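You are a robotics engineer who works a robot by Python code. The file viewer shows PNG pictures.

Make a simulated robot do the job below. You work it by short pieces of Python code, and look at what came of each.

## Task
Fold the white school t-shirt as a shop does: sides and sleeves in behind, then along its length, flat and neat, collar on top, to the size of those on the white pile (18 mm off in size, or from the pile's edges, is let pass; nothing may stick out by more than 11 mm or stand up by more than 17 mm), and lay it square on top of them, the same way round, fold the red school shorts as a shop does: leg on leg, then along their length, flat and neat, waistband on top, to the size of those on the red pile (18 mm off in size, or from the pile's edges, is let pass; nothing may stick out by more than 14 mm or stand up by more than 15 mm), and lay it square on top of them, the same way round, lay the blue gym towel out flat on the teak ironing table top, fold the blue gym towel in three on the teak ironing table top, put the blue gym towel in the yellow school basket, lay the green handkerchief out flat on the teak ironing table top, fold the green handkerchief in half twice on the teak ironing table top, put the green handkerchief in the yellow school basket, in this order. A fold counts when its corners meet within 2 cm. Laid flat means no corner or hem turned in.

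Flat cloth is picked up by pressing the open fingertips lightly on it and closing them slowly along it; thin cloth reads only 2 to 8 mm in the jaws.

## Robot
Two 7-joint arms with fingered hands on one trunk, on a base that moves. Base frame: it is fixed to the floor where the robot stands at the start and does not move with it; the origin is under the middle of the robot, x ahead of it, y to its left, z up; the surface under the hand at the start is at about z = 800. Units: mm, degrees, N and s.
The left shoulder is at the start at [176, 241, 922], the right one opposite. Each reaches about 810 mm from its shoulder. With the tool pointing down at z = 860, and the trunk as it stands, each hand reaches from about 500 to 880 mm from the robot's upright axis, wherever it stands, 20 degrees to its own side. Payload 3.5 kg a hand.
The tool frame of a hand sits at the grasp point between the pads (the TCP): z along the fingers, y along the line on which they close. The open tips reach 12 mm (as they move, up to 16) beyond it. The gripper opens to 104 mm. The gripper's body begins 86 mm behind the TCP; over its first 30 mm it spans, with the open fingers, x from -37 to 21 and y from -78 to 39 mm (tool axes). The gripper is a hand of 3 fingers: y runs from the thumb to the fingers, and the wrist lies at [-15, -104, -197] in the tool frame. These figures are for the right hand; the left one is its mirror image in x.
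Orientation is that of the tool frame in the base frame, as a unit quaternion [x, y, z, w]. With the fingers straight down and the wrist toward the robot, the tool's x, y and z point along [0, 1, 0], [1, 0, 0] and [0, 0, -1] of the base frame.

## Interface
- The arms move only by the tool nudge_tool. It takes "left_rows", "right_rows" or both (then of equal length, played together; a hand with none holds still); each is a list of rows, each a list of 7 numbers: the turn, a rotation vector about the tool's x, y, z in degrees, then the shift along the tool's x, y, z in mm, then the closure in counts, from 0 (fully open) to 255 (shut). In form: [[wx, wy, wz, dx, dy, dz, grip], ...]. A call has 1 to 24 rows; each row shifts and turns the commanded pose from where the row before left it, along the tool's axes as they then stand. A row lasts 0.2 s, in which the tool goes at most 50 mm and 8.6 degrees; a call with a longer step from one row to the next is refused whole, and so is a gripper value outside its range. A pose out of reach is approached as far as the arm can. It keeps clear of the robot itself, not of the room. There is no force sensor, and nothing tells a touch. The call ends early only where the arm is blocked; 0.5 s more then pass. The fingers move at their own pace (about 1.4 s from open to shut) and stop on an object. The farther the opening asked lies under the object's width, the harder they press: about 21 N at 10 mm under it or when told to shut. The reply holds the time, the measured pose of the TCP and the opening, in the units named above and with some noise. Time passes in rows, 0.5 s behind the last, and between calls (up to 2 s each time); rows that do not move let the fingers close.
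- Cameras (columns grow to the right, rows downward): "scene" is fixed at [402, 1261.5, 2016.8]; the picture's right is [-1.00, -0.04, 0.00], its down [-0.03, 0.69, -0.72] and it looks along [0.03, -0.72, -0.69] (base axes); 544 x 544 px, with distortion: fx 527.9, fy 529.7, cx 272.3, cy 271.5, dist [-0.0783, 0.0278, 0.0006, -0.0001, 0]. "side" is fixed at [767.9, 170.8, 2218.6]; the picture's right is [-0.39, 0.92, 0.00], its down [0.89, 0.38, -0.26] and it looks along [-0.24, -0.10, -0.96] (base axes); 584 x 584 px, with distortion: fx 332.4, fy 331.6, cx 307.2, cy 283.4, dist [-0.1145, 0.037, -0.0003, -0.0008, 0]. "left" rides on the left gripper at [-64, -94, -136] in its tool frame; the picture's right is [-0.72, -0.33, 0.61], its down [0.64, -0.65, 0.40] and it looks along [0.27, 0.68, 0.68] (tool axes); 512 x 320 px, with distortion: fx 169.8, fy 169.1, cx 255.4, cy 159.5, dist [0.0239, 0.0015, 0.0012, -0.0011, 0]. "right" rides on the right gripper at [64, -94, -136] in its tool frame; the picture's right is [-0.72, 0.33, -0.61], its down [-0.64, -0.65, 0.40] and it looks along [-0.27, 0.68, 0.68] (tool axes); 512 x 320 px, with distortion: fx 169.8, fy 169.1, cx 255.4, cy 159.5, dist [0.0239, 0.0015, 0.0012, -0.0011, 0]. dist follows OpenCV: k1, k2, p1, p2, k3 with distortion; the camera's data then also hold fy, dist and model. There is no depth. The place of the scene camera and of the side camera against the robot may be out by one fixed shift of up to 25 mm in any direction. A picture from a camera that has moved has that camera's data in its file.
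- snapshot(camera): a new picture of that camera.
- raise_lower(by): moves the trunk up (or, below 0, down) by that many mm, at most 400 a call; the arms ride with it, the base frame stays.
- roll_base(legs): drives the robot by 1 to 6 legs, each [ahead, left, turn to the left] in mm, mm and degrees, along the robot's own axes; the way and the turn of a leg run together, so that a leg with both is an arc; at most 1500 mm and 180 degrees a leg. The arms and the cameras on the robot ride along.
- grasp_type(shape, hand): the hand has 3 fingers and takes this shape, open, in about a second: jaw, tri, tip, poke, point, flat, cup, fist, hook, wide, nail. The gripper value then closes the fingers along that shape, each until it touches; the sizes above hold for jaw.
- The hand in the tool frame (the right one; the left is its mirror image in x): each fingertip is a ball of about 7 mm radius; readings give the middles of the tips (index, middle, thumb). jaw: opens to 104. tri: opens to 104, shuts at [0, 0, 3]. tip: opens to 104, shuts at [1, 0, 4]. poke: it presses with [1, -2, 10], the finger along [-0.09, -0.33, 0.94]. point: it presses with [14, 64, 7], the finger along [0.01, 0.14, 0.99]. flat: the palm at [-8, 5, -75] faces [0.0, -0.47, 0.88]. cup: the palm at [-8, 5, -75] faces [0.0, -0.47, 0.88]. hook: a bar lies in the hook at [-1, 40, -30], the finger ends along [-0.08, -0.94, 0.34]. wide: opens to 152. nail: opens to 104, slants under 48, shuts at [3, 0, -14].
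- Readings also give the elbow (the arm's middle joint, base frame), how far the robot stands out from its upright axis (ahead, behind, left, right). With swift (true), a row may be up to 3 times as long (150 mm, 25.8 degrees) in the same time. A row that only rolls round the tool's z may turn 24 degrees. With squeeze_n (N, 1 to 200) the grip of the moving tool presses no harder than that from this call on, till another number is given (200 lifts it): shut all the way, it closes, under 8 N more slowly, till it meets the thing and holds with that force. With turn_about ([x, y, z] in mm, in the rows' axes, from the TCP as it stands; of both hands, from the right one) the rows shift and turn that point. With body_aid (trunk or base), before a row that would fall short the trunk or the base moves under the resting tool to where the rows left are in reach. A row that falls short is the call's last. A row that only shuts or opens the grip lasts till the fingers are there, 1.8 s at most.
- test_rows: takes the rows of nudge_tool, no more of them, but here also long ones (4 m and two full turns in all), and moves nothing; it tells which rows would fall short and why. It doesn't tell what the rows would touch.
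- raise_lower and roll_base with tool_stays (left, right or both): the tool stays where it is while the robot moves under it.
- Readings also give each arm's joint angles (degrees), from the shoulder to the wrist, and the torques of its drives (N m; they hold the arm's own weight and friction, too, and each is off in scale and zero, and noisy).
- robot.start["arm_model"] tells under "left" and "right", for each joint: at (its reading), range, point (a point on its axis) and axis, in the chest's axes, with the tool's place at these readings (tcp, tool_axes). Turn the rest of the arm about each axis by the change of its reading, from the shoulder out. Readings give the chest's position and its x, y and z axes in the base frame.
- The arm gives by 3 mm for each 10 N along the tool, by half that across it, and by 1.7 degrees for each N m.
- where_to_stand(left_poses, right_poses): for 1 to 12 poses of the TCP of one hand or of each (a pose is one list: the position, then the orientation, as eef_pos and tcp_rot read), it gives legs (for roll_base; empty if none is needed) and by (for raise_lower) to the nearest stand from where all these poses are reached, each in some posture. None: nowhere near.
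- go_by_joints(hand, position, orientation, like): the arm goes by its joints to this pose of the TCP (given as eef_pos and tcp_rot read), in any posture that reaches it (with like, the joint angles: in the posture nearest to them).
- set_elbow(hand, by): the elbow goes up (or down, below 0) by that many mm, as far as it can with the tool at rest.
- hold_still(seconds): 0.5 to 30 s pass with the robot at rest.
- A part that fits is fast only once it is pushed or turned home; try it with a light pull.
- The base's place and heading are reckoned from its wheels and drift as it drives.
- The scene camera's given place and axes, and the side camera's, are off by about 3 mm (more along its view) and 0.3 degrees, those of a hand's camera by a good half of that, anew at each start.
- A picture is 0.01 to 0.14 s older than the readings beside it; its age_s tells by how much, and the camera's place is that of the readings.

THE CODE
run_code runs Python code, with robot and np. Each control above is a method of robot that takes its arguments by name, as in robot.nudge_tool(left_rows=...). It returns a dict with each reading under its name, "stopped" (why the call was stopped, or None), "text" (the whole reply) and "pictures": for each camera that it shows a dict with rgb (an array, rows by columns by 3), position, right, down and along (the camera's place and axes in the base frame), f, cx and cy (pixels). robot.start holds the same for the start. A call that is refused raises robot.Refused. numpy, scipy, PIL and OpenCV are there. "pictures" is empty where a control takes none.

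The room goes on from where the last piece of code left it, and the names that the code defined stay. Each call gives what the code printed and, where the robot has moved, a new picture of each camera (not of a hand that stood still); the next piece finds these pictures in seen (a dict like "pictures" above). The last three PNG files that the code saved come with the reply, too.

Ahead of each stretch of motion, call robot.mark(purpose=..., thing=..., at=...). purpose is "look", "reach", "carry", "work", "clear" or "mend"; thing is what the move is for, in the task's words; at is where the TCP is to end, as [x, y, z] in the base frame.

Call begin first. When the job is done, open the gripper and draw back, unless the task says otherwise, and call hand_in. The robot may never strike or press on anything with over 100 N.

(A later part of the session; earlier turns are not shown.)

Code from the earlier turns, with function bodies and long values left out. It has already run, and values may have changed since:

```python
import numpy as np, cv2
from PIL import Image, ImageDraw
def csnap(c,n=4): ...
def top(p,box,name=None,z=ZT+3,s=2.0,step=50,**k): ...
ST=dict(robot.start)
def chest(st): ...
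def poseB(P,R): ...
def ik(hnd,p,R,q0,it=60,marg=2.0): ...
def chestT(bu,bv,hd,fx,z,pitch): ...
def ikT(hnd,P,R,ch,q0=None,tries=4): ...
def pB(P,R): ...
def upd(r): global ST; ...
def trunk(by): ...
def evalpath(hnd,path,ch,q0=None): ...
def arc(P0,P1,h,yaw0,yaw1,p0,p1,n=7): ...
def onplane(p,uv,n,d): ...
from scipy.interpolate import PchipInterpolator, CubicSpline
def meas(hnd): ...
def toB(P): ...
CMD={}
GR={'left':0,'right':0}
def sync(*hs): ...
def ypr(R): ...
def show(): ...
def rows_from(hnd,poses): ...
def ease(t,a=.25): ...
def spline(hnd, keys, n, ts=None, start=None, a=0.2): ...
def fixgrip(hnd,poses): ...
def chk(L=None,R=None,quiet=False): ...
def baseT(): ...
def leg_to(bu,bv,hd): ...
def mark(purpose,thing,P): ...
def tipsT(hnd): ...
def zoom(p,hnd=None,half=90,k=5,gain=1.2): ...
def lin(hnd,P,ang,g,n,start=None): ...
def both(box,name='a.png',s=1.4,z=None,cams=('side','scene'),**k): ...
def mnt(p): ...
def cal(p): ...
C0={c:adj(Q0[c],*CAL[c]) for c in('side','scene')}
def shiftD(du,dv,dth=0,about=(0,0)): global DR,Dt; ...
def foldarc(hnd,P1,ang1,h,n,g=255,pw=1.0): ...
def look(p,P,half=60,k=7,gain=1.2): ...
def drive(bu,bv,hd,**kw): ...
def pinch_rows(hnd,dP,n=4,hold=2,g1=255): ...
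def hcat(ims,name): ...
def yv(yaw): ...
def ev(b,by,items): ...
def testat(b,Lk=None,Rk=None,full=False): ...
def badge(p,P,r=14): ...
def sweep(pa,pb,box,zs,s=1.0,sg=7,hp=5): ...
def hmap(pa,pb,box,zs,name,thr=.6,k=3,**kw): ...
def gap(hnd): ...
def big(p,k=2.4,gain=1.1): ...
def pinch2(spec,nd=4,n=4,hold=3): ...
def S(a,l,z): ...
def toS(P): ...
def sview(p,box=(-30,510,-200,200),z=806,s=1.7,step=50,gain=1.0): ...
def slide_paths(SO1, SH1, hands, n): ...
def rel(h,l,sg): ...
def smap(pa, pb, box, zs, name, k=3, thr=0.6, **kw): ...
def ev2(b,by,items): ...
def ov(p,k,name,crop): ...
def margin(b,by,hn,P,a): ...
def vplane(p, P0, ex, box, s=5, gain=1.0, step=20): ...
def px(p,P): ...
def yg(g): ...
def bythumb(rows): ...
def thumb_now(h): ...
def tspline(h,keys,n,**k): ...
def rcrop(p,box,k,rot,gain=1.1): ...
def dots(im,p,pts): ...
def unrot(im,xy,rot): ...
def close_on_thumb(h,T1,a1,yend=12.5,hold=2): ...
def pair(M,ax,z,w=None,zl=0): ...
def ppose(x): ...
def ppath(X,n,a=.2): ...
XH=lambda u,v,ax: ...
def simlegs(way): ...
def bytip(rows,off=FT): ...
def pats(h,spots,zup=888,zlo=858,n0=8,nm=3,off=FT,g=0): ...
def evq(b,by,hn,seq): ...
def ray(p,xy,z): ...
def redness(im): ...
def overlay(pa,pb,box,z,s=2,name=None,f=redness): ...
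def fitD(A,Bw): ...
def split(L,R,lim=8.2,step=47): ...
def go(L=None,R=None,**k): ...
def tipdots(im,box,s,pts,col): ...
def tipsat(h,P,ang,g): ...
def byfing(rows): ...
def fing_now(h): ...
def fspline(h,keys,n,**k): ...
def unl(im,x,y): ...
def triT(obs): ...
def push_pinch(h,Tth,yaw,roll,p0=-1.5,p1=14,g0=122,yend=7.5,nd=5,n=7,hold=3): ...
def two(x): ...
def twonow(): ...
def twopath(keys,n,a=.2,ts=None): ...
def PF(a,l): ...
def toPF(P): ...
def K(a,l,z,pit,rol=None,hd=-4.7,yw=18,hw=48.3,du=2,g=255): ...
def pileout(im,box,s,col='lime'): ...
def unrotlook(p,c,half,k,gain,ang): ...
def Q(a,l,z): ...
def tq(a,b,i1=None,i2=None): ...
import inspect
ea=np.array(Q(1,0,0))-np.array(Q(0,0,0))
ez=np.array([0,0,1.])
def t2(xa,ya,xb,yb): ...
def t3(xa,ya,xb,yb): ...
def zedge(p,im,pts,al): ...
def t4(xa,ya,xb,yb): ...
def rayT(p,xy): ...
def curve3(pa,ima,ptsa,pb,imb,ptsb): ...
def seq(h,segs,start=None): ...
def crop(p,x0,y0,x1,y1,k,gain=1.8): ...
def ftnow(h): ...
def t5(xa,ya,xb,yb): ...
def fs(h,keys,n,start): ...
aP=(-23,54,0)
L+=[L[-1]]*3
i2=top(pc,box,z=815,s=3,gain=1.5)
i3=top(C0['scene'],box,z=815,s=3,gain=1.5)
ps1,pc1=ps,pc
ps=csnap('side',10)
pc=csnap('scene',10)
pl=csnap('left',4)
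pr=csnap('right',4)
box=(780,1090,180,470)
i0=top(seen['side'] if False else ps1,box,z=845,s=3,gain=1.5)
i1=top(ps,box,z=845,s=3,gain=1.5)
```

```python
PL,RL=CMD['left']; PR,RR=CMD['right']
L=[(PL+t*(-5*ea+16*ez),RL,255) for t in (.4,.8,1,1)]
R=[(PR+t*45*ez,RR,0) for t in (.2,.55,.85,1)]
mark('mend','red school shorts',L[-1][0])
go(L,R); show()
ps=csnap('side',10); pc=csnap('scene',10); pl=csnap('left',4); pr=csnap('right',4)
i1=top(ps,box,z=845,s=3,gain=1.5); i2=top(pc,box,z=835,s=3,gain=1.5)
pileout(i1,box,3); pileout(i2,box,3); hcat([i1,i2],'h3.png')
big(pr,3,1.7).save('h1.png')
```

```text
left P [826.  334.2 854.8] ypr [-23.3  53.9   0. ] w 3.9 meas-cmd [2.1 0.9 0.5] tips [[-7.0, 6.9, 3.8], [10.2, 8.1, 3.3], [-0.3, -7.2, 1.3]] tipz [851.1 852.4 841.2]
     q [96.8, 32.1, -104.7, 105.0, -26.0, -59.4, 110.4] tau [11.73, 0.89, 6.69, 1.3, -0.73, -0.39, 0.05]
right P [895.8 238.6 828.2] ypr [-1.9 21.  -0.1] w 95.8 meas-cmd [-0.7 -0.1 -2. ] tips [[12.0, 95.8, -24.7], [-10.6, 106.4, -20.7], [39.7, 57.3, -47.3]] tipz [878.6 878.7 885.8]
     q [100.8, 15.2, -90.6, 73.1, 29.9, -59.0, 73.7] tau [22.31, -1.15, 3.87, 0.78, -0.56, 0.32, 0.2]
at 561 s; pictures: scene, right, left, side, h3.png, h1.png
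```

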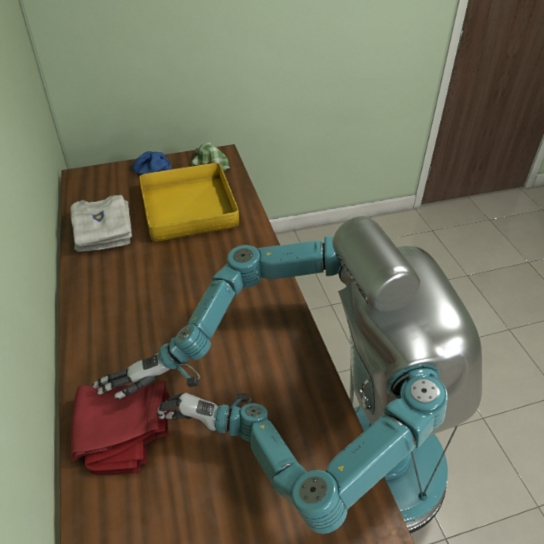

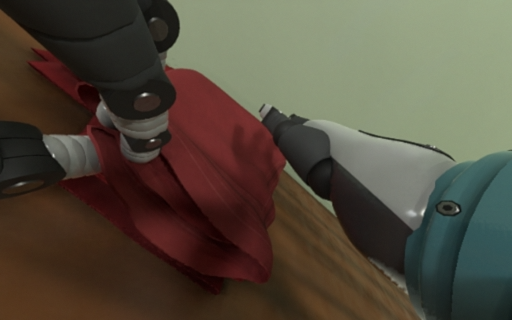

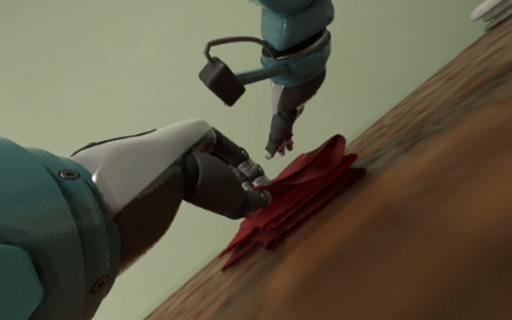

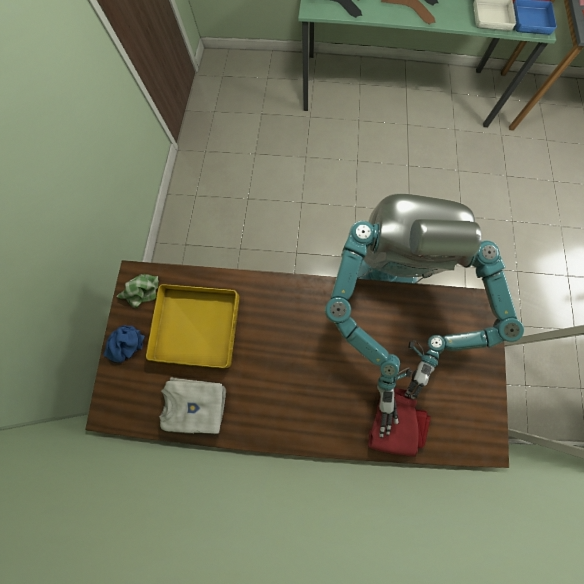

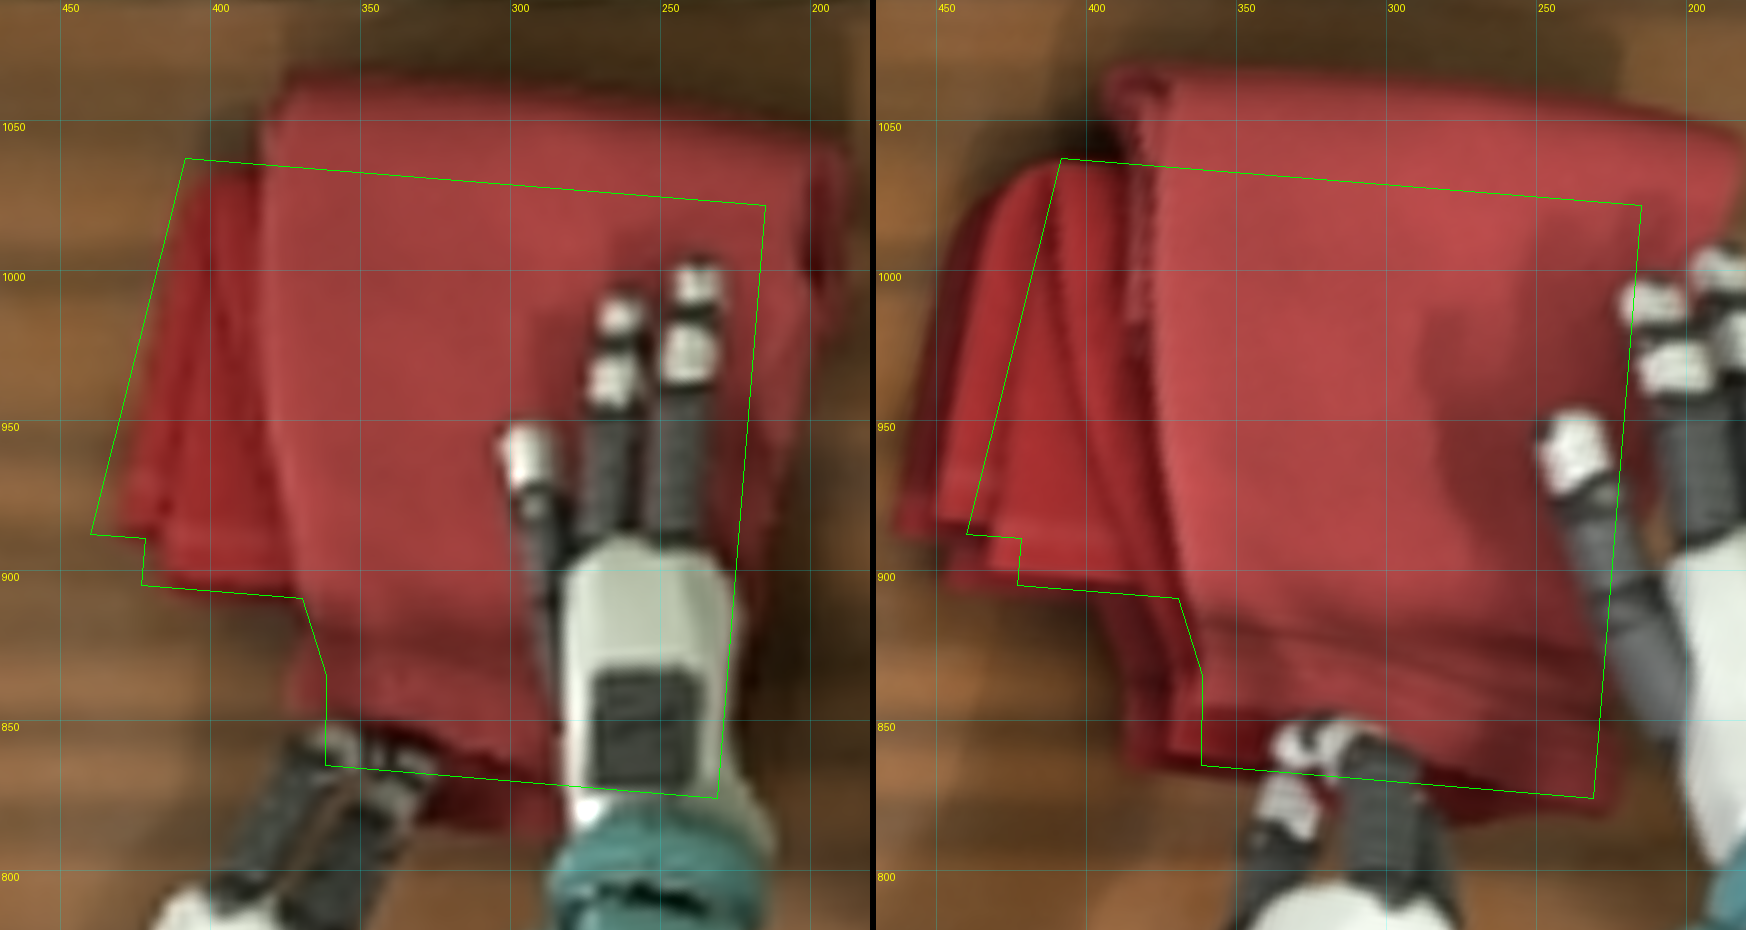

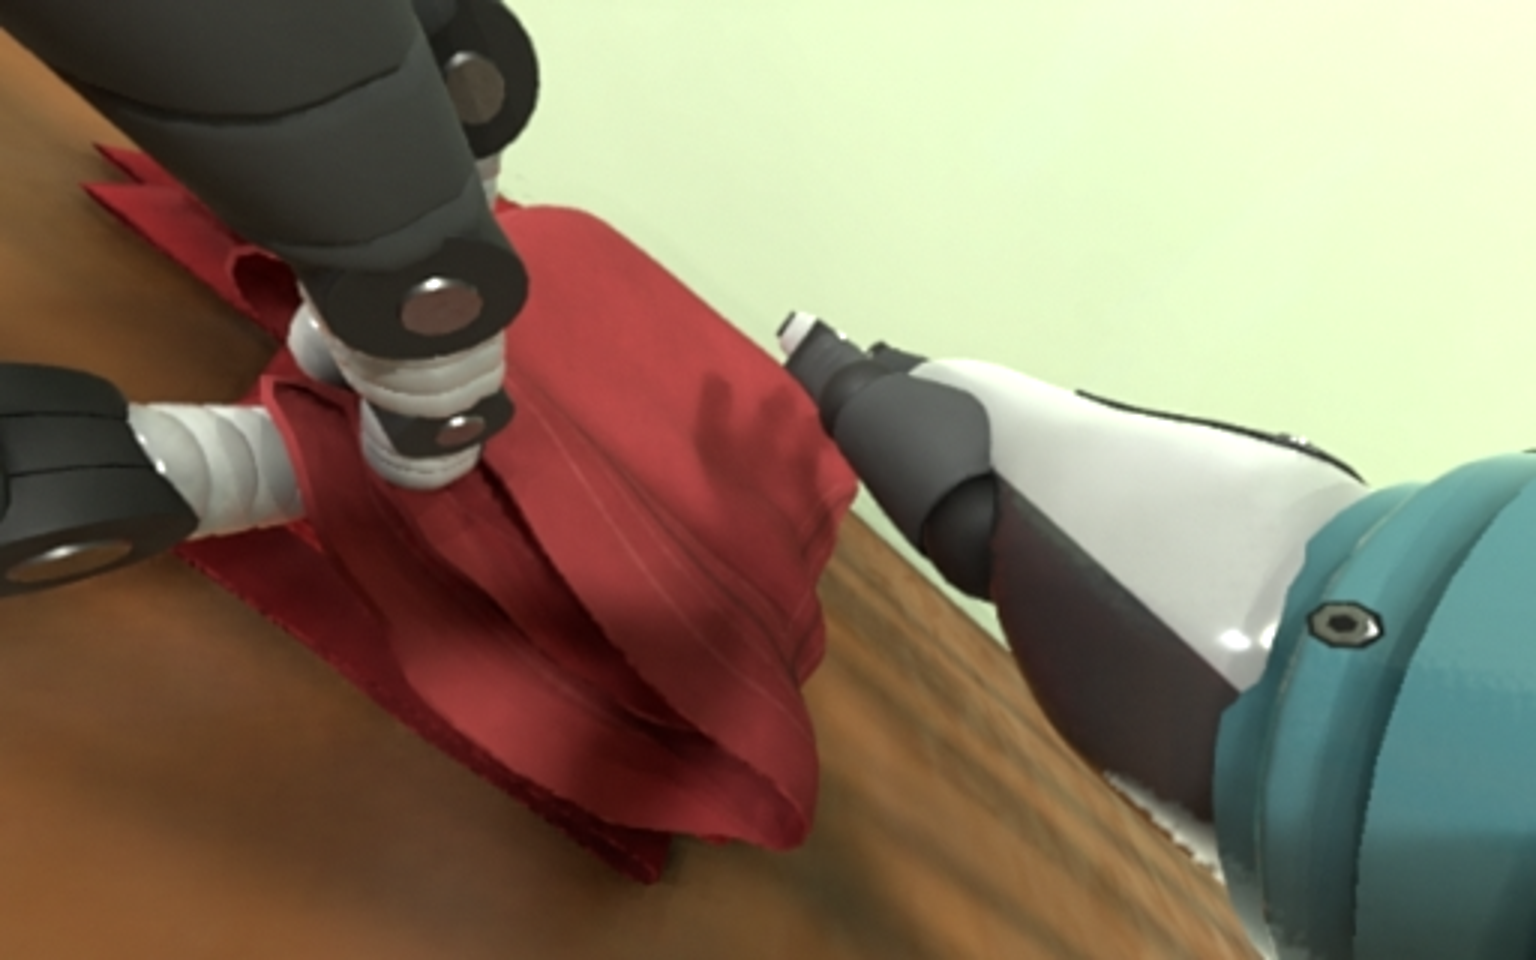

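```python
ps2=csnap('side',6)
print(np.abs(ps2['rgb'][385:460,365:435].astype(float)-ps['rgb'][385:460,365:435]).mean(), np.abs(ps1['rgb'][385:460,365:435].astype(float)-ps['rgb'][385:460,365:435]).mean())
from scipy.optimize import minimize
def elastica(path,Lg=29.,Ltot=312.,xh=68.,N=52,th0=None):
    ds=Ltot/N; B=Lg**3; out=[]; th=th0
    for (X,Z,pit) in path:
        thend=np.radians(90+pit)   # direction of travel from hem to grip at the clamp (0=forward, 90=up)
        if th is None: th=np.clip(np.linspace(-1,9,N),0,1)*np.pi/2
        def E(t):
            c,s=np.cos(t),np.sin(t); x=xh+np.cumsum(c)*ds; z=np.cumsum(s)*ds
            d=np.diff(t); e=.5*B*(d@d)/ds+B/ds*(t[-1]-thend)**2+ds*z.sum()
            top_=np.maximum.accumulate(t)>2.2; gz=np.where(top_,8.,0.); pen=np.minimum(z-gz,0); e+=.5*300*(pen@pen)
            k=300.; e+=.5*k*((x[-1]-X)**2+(z[-1]-Z)**2)
            gx=np.zeros(N); gzz=ds+300*pen; gx[-1]=k*(x[-1]-X); gzz=gzz.copy(); gzz[-1]+=k*(z[-1]-Z)
            Gx=np.cumsum(gx[::-1])[::-1]; Gz=np.cumsum(gzz[::-1])[::-1]
            g=(-s*Gx+c*Gz)*ds; g[1:]+=B*d/ds; g[:-1]-=B*d/ds; g[-1]+=2*B/ds*(t[-1]-thend)
            return e,g
        th=minimize(E,th,jac=True,method='BFGS',options=dict(maxiter=1500,gtol=1e-2)).x
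        x=np.r_[xh,xh+np.cumsum(np.cos(th))*ds]; z=np.r_[0,np.cumsum(np.sin(th))*ds]
        top_=np.r_[False,np.maximum.accumulate(th)>2.2]
        out.append(dict(x=x,z=z,H=-300*(x[-1]-X),belly=bool((top_&(z<8.3)).any()),tip=x.max(),lie=float((z[~top_]<.4).sum()*ds),th=th.copy()))
    return out
def drawel(res,name,s=3):
    im=Image.new('RGB',(330*s,350*s),'white'); d=ImageDraw.Draw(im)
    d.rectangle([30*s,335*s,228*s,350*s],fill='red')
    for i,r_ in enumerate(res): d.line([((x+30)*s,(335-z)*s) for x,z in zip(r_['x'],r_['z'])],fill=(0,int(255*i/len(res)),255-int(255*i/len(res))),width=2)
    im.save(name); return im
def dense(keys,n):
    Kk=np.array(keys,float); d=np.r_[0,np.cumsum(np.linalg.norm(np.diff(Kk[:,:2],axis=0),axis=1))]; return PchipInterpolator(d,Kk)(np.linspace(0,d[-1],n))
ims=[]
for keys in ([(135,255,45),(200,190,55),(215,160,55),(170,135,50),(90,90,48),(40,45,48),(13,18,48)],[(135,255,45),(200,190,55),(140,165,50),(70,115,48),(30,55,48),(13,18,48)]):
    path=dense(keys,18); res=elastica(path)
    for p_,r_ in zip(path,res): print(p_.round(0),'H %.0f tip %.0f lie %.0f'%(r_['H'],r_['tip'],r_['lie']),r_['belly'])
    ims.append(drawel(res,'e.png',2)); print()
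hcat(ims,'h1.png')
```

```text
0.3179132384407142 10.813644419194686
[135. 255.  45.] H -3 tip 146 lie 42 False
[154. 242.  49.] H 0 tip 162 lie 48 False
[170. 227.  52.] H 2 tip 179 lie 66 False
[185. 210.  54.] H 2 tip 194 lie 84 False
[198. 193.  55.] H -0 tip 209 lie 96 False
[210. 173.  55.] H -5 tip 225 lie 120 False
[214. 156.  55.] H -12 tip 237 lie 138 False
[195. 145.  52.] H -22 tip 238 lie 150 False
[171. 135.  50.] H -27 tip 236 lie 150 False
[151. 125.  49.] H -28 tip 234 lie 150 False
[132. 115.  49.] H -26 tip 229 lie 150 False
[112. 104.  48.] H -21 tip 223 lie 144 False
[94. 93. 48.] H -13 tip 214 lie 138 False
[76. 79. 48.] H 0 tip 200 lie 120 True
[60. 64. 48.] H -2 tip 198 lie 120 True
[44. 49. 48.] H -4 tip 195 lie 120 True
[28. 34. 48.] H -4 tip 192 lie 114 True
[13. 18. 48.] H -4 tip 187 lie 108 True

[135. 255.  45.] H -3 tip 146 lie 42 False
[164. 237.  49.] H 4 tip 172 lie 54 False
[184. 221.  52.] H 7 tip 192 lie 66 False
[195. 206.  54.] H 6 tip 204 lie 84 False
[200. 194.  55.] H 1 tip 210 lie 96 False
[196. 184.  55.] H -7 tip 213 lie 108 False
[176. 177.  53.] H -18 tip 212 lie 120 False
[151. 169.  51.] H -25 tip 209 lie 120 False
[131. 160.  50.] H -28 tip 208 lie 126 False
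[113. 149.  49.] H -28 tip 206 lie 126 False
[ 95. 137.  48.] H -25 tip 203 lie 120 False
[ 79. 124.  48.] H -19 tip 198 lie 120 False
[ 65. 109.  48.] H -8 tip 188 lie 108 False
[52. 93. 48.] H -1 tip 182 lie 102 True
[41. 74. 48.] H -3 tip 185 lie 108 True
[31. 56. 48.] H -3 tip 187 lie 108 True
[21. 37. 48.] H -4 tip 187 lie 108 True
[13. 18. 48.] H -4 tip 187 lie 108 True
at 561 s; pictures: e.png, h1.png
```

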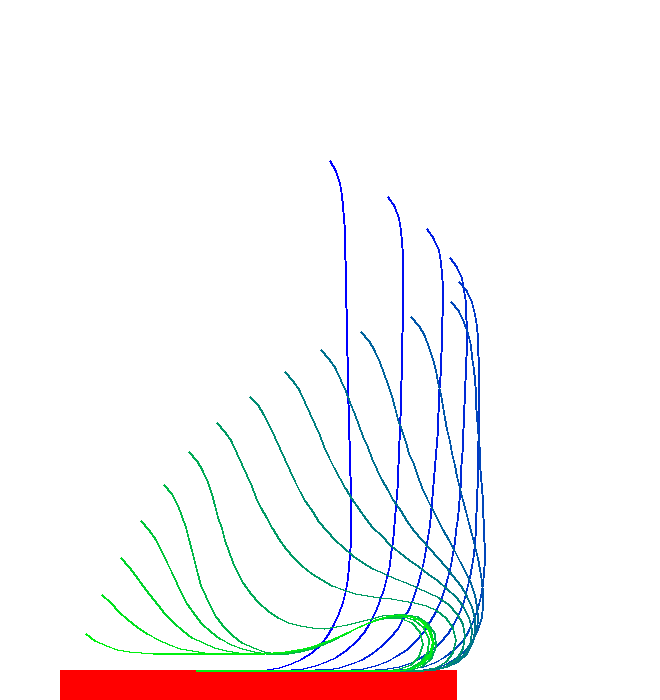

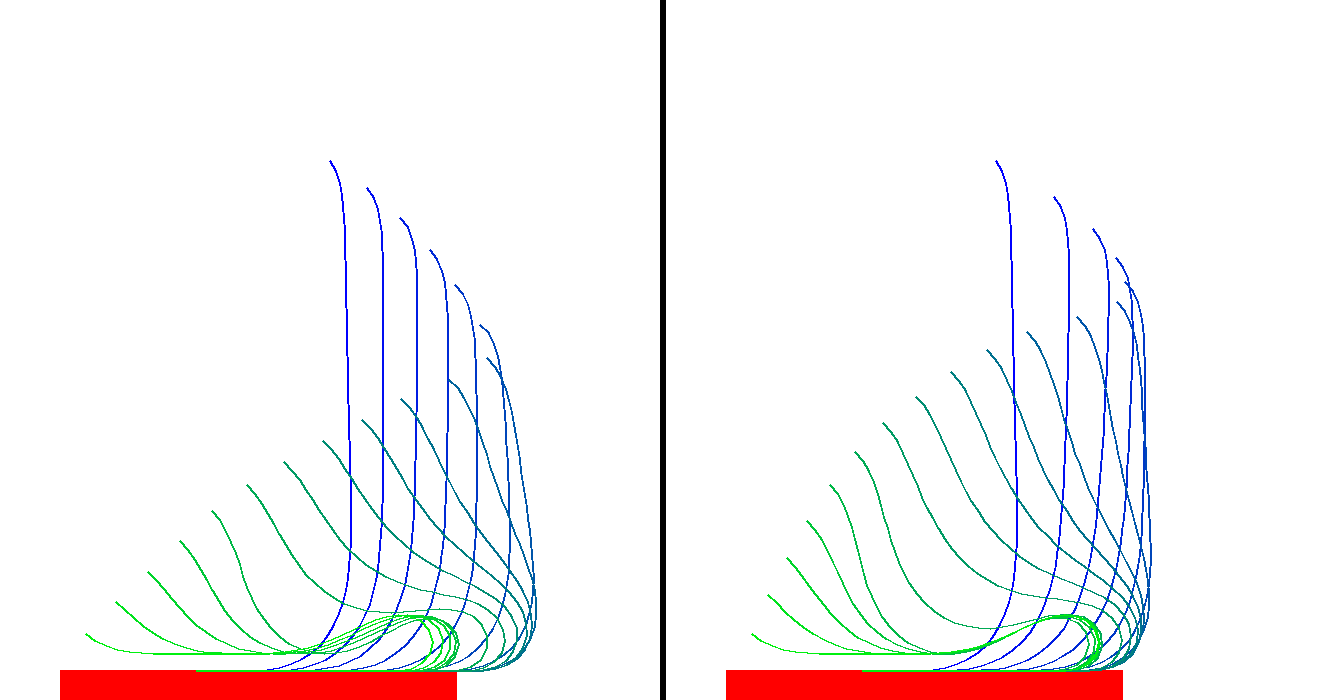

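```python
box=(760,1090,180,470)
R=seq('right',[([(Q(20,-5,862),(6,28,0),0),(Q(-55,-25,888),(16,42,0),0)],9)])
L=seq('left',[([(Q(-28,104,851),(-22,52,0),255)],9)])
chk(L,R,quiet=True)
mark('mend','red school shorts',L[-1][0])
go(L,R)
r=robot.grasp_type(shape='jaw',hand='right'); upd(r); GR['right']=0
show(); print(ST['left_elbow'],ST['right_elbow'])
ps=csnap('side',10); pc=csnap('scene',10); pl=csnap('left',4); pr=csnap('right',4)
i1=top(ps,box,z=845,s=3,gain=1.5); i2=top(pc,box,z=840,s=3,gain=1.5)
pileout(i1,box,3); pileout(i2,box,3); hcat([i1,i2],'h3.png')
hcat([look(pl,Q(-10,70,842),70,6,1.9),look(pr,Q(-10,70,845),60,7,1.9)],'h1.png')
```

```text
left P [804.6 337.5 852.5] ypr [-21.7  52.   -0.1] w 3.9 meas-cmd [0.  0.5 1.5] tips [[-7.0, 6.9, 3.8], [10.2, 8.1, 3.3], [-0.3, -7.2, 1.3]] tipz [848.6 849.8 839. ]
     q [96.2, 32.8, -104.4, 110.0, -23.2, -64.0, 107.2] tau [11.28, 0.36, 6.81, 0.93, -0.81, -0.23, 0.13]
right P [765.6 210.8 887.5] ypr [16.3 41.2  0.2] w 100.1 meas-cmd [-1.5  0.2 -0.5] tips [[6.1, 59.9, 3.1], [-11.3, 63.1, 3.9], [7.3, -52.2, 3.8]] tipz [917.7 919.1 843.3]
     q [95.3, 46.3, -89.4, 122.0, 1.5, -55.4, 84.9] tau [16.0, 0.36, 4.18, 1.66, -0.54, -0.01, 0.13]
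[337.1, 824.7, 976.4] [462.3, 13.3, 984.7]
at 564 s; pictures: scene, right, left, side, h3.png, h1.png
```

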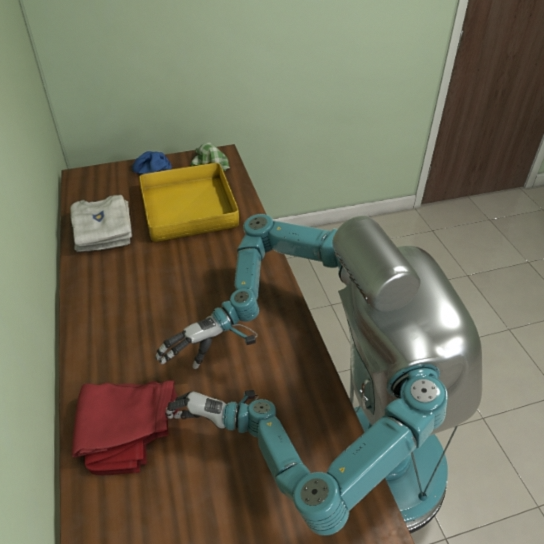

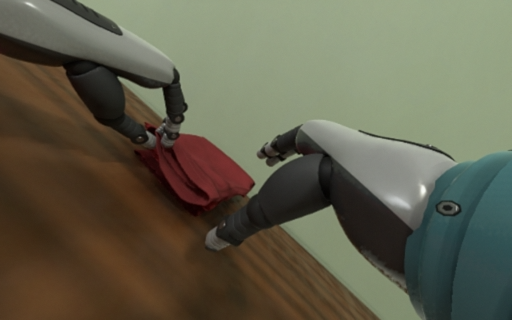

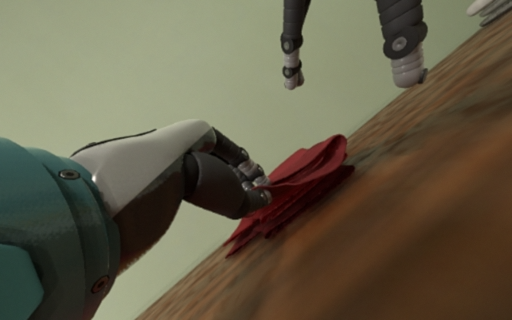

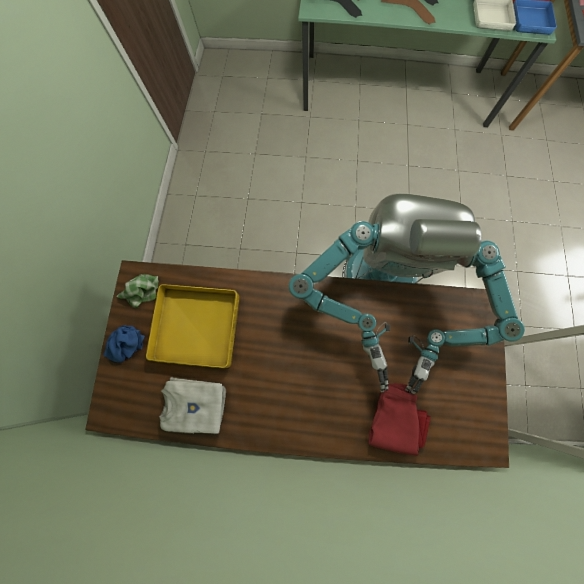

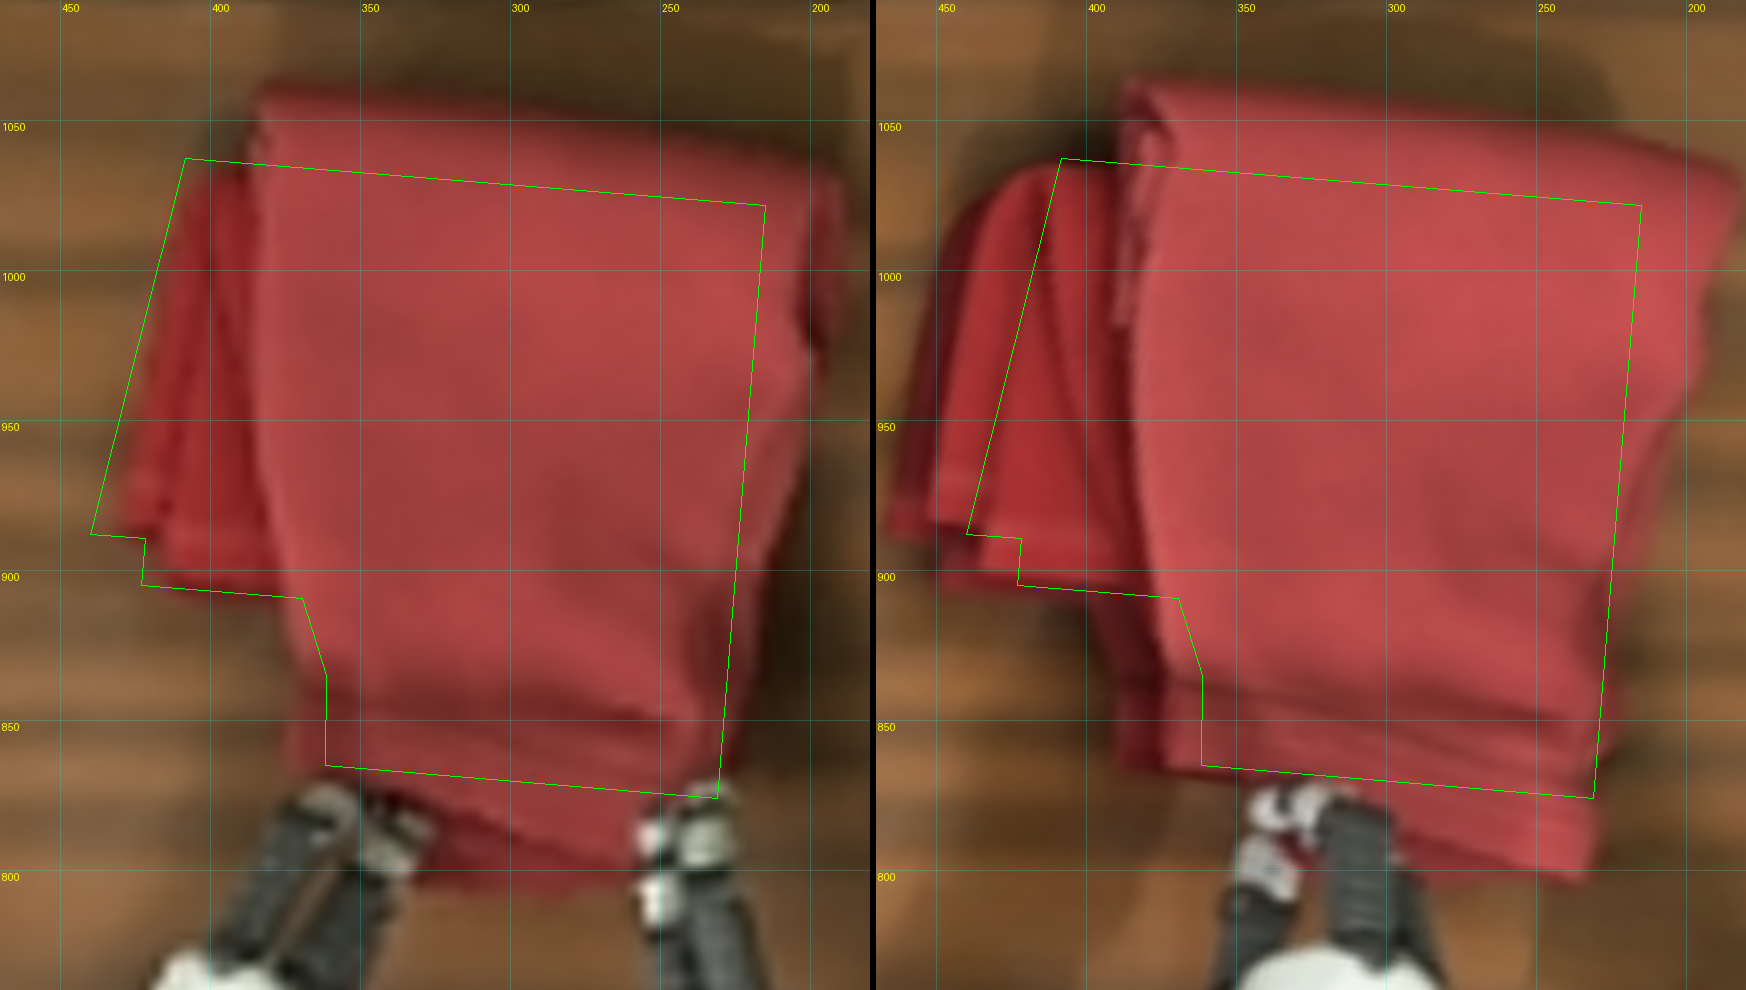

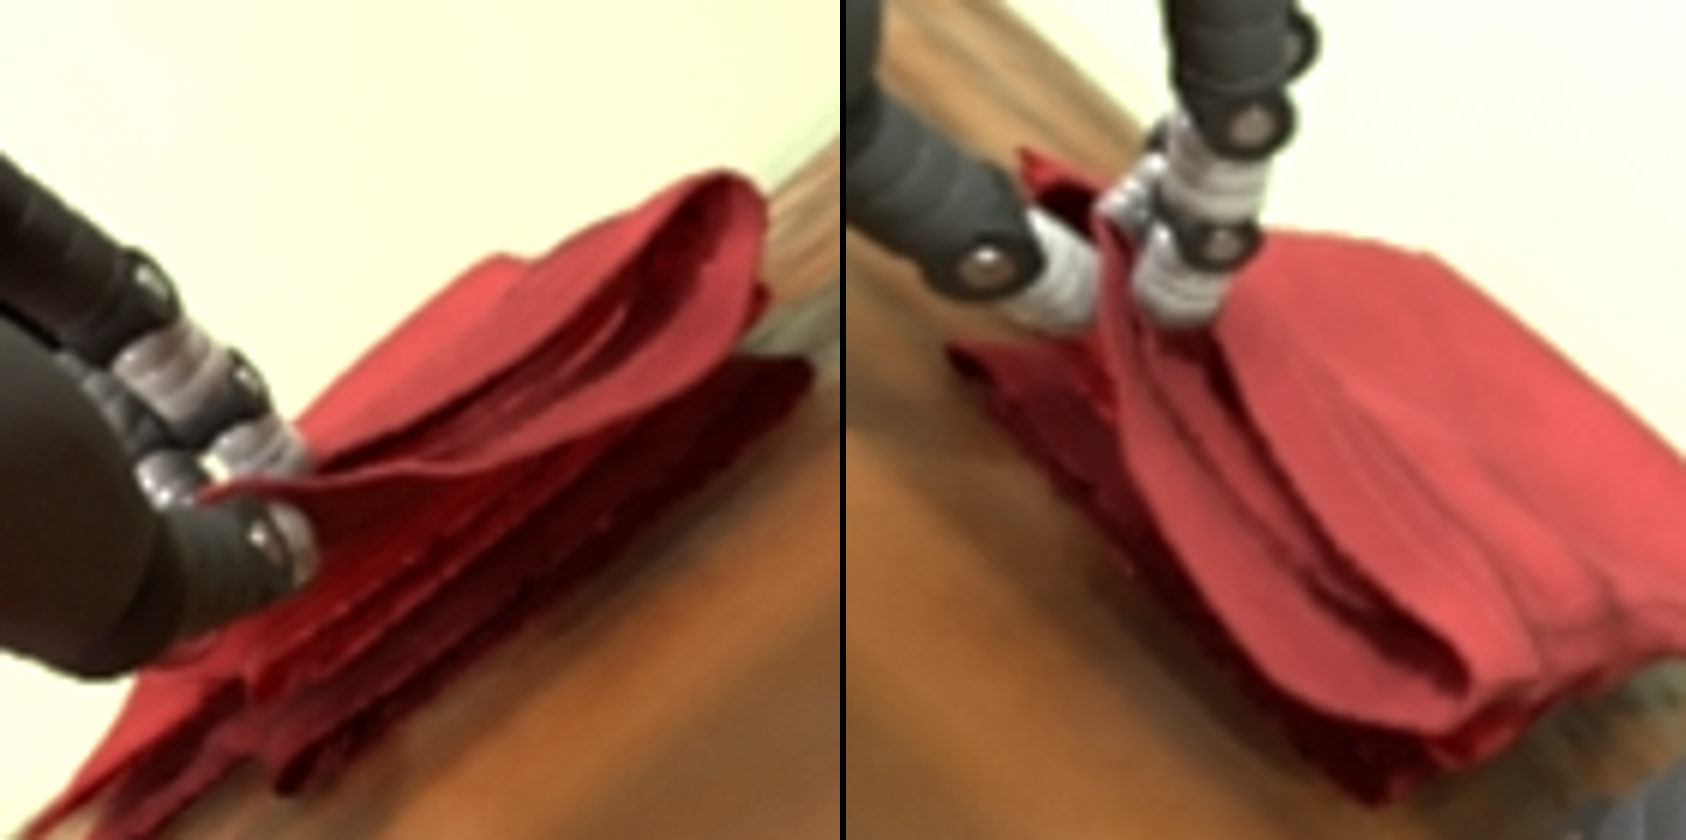

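```python
a0=ypr(CMD['left'][1]); T0=thumb_now('left')
L=tspline('left',[(T0+1*ez,a0,190)],3)
P,R_,g=L[-1]; F0=P+R_@np.array([0,yg(g),3.5])
aS=(-22,22,0)
L+=byfing(seq('left',[([(Q(16,114,872),(-22,38,0),160),(Q(31,122,856),(-22,24,0),147),(Q(32,122,838.5),aS,147)],9),([(Q(32,122,838.5),aS,147)],1),([(Q(4,104,839),aS,147)],7),([(Q(4,104,839),aS,147)],1)],start=(F0,a0,190)))
for P,R_,g in L[::2]:
    t=P+R_@np.array([0,-yg(g),3.]); print(np.round(toPF(t[:2])),round(t[2]),round(g))
chk(L,None,quiet=True)
mark('mend','red school shorts',L[-1][0])
go(L,None); show(); print(ST['left_elbow'],ST['right_elbow'])
ps=csnap('side',10); pc=csnap('scene',10); pl=csnap('left',4); pr=csnap('right',4)
i1=top(ps,box,z=845,s=3,gain=1.5); i2=top(pc,box,z=840,s=3,gain=1.5)
pileout(i1,box,3); pileout(i2,box,3); hcat([i1,i2],'h3.png')
hcat([look(pl,Q(-10,70,842),70,6,1.9),look(pr,Q(-10,70,845),60,7,1.9)],'h1.png')
```

```text
[-30. 105.] 843 236
[-30. 105.] 844 190
[-28. 113.] 842 178
[-25. 126.] 839 161
[-22. 135.] 838 150
[-21. 138.] 823 147
[-21. 138.] 817 147
[-27. 134.] 817 147
[-37. 128.] 817 147
[-47. 122.] 817 147
[-49. 120.] 817 147
left P [812.  348.2 834.3] ypr [-21.6  22.4   0.2] w 43.7 meas-cmd [2.2 3.1 3.2] tips [[-6.7, 30.2, 3.8], [11.4, 29.6, 3.8], [0.9, -29.6, 3.4]] tipz [835.3 835.1 812.9]
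     q [114.3, 29.0, -109.4, 102.9, 28.3, -51.9, 87.9] tau [9.67, -0.9, 5.35, 0.34, 0.03, 0.33, 0.13]
right P [765.4 210.8 887.6] ypr [16.3 41.1  0.4] w 100.2 meas-cmd [-1.7  0.2 -0.4] tips [[6.2, 59.6, 3.2], [-12.0, 58.1, 4.6], [1.0, -59.1, 1.1]] tipz [917.4 915.3 840.9]
     q [95.4, 46.3, -89.4, 122.0, 1.6, -55.5, 84.9] tau [16.12, -0.27, 4.14, 1.59, -0.58, 0.06, 0.19]
[353.9, 810.9, 1055.9] [462.3, 13.3, 984.7]
at 568 s; pictures: scene, left, side, h3.png, h1.png
```

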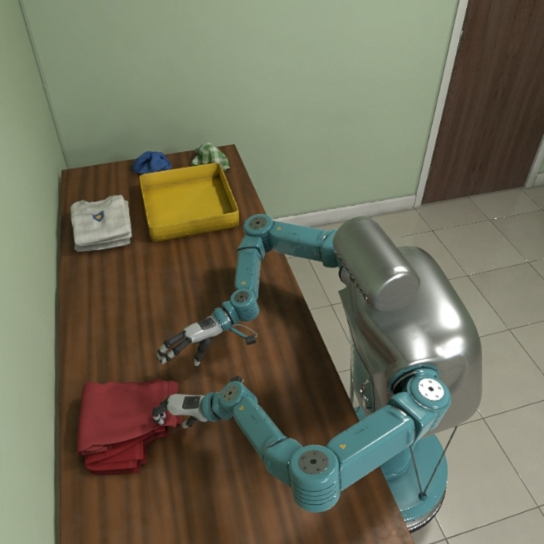

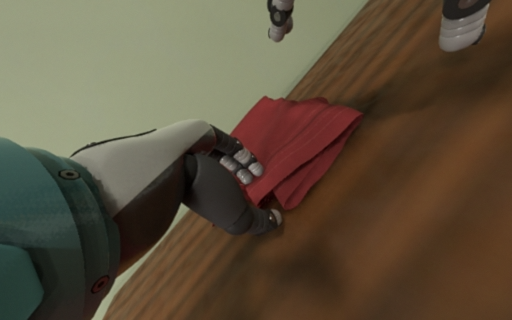

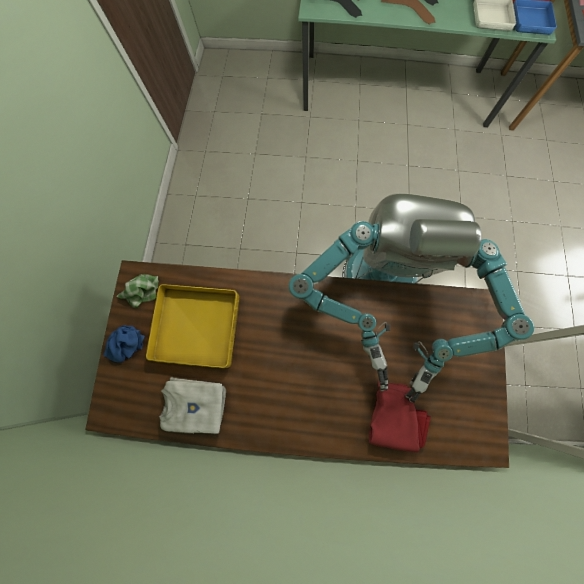

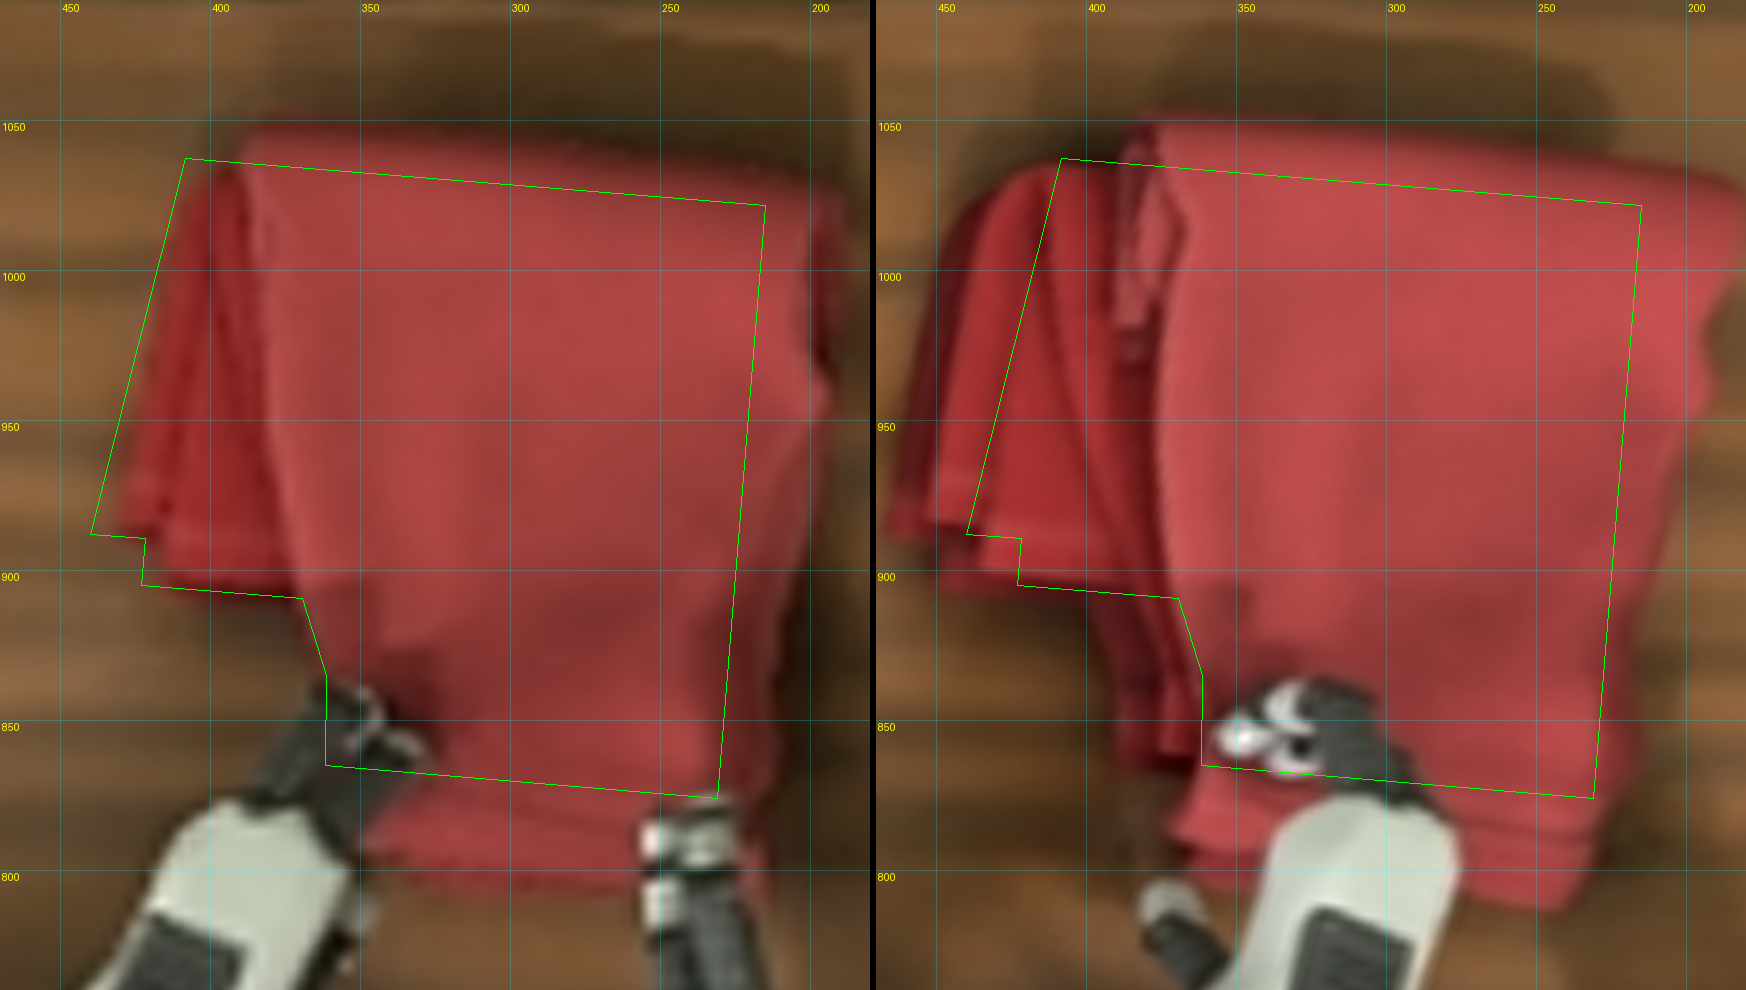

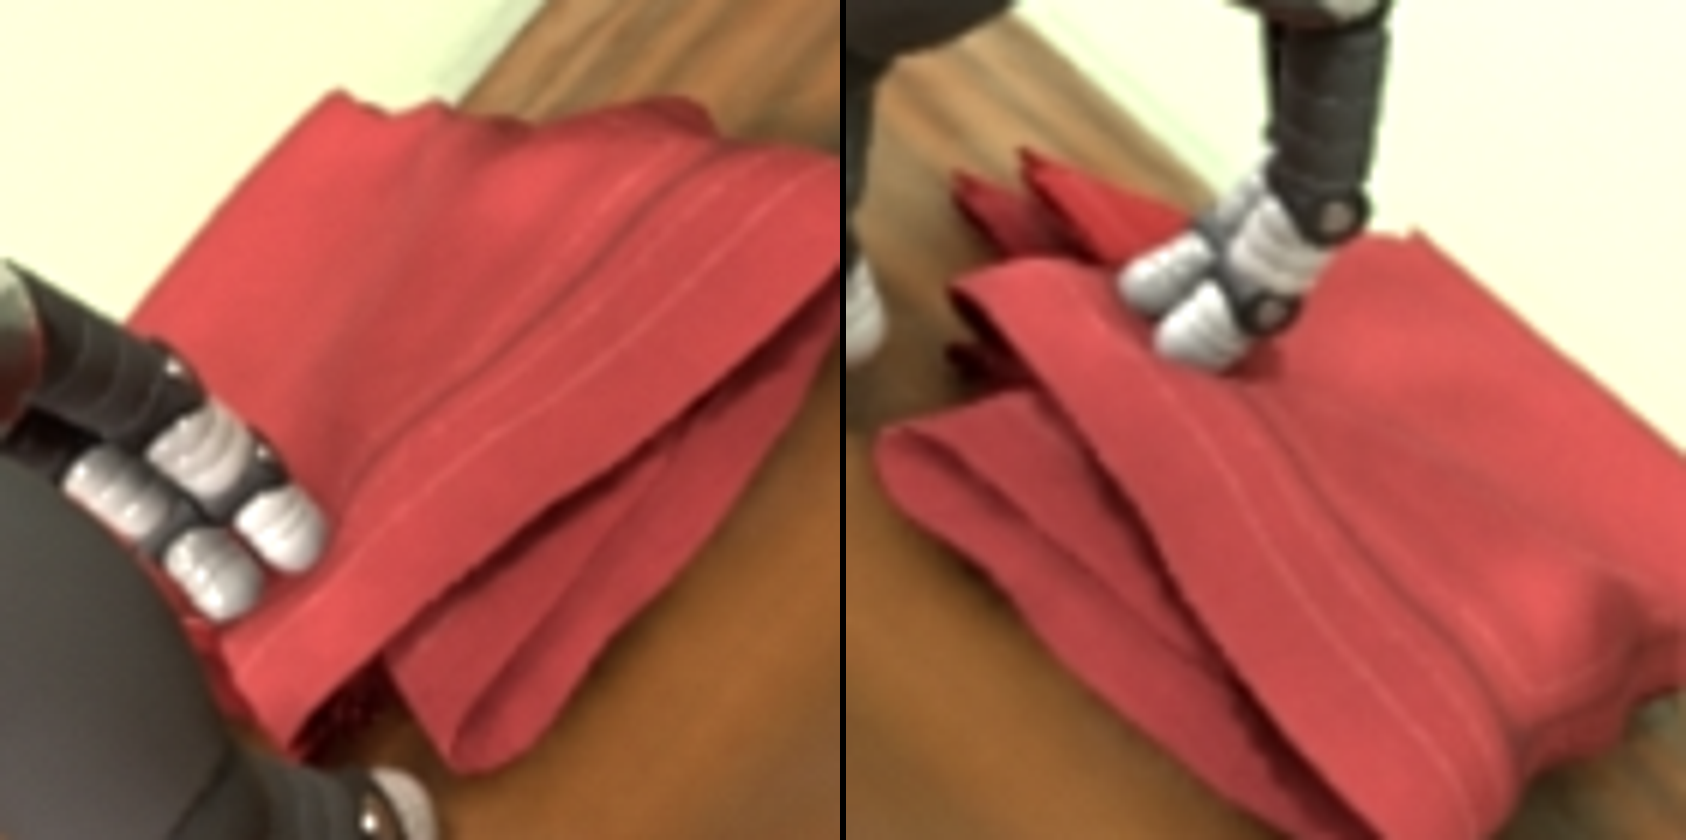

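```python
A=look(pl,Q(-10,70,842),70,6,1.9); B=look(pr,Q(-10,70,845),60,7,1.9); W=846
for nm,c in dict(Ocorner=(290,750,950-W,288),Icorner=(455,762,882-W,430),Istitch=(228,672,1040-W,262)).items(): print(nm,t4(*c))
A=crop(pl,215,85,385,235,6); B=crop(pr,125,110,275,240,6); hcat([A,B],'h1.png'); print(A.size,B.size)
```

```text
Ocorner (array([-25.1, 127.1, 827.5]), array([0.2, 0.2]))
Icorner (array([-36.6, 110. , 808.1]), array([1.4, 1.4]))
Istitch (array([-12.4, 125.7, 838.4]), array([1.3, 1.3]))
(1020, 900) (900, 780)
at 568 s; pictures: h1.png
```

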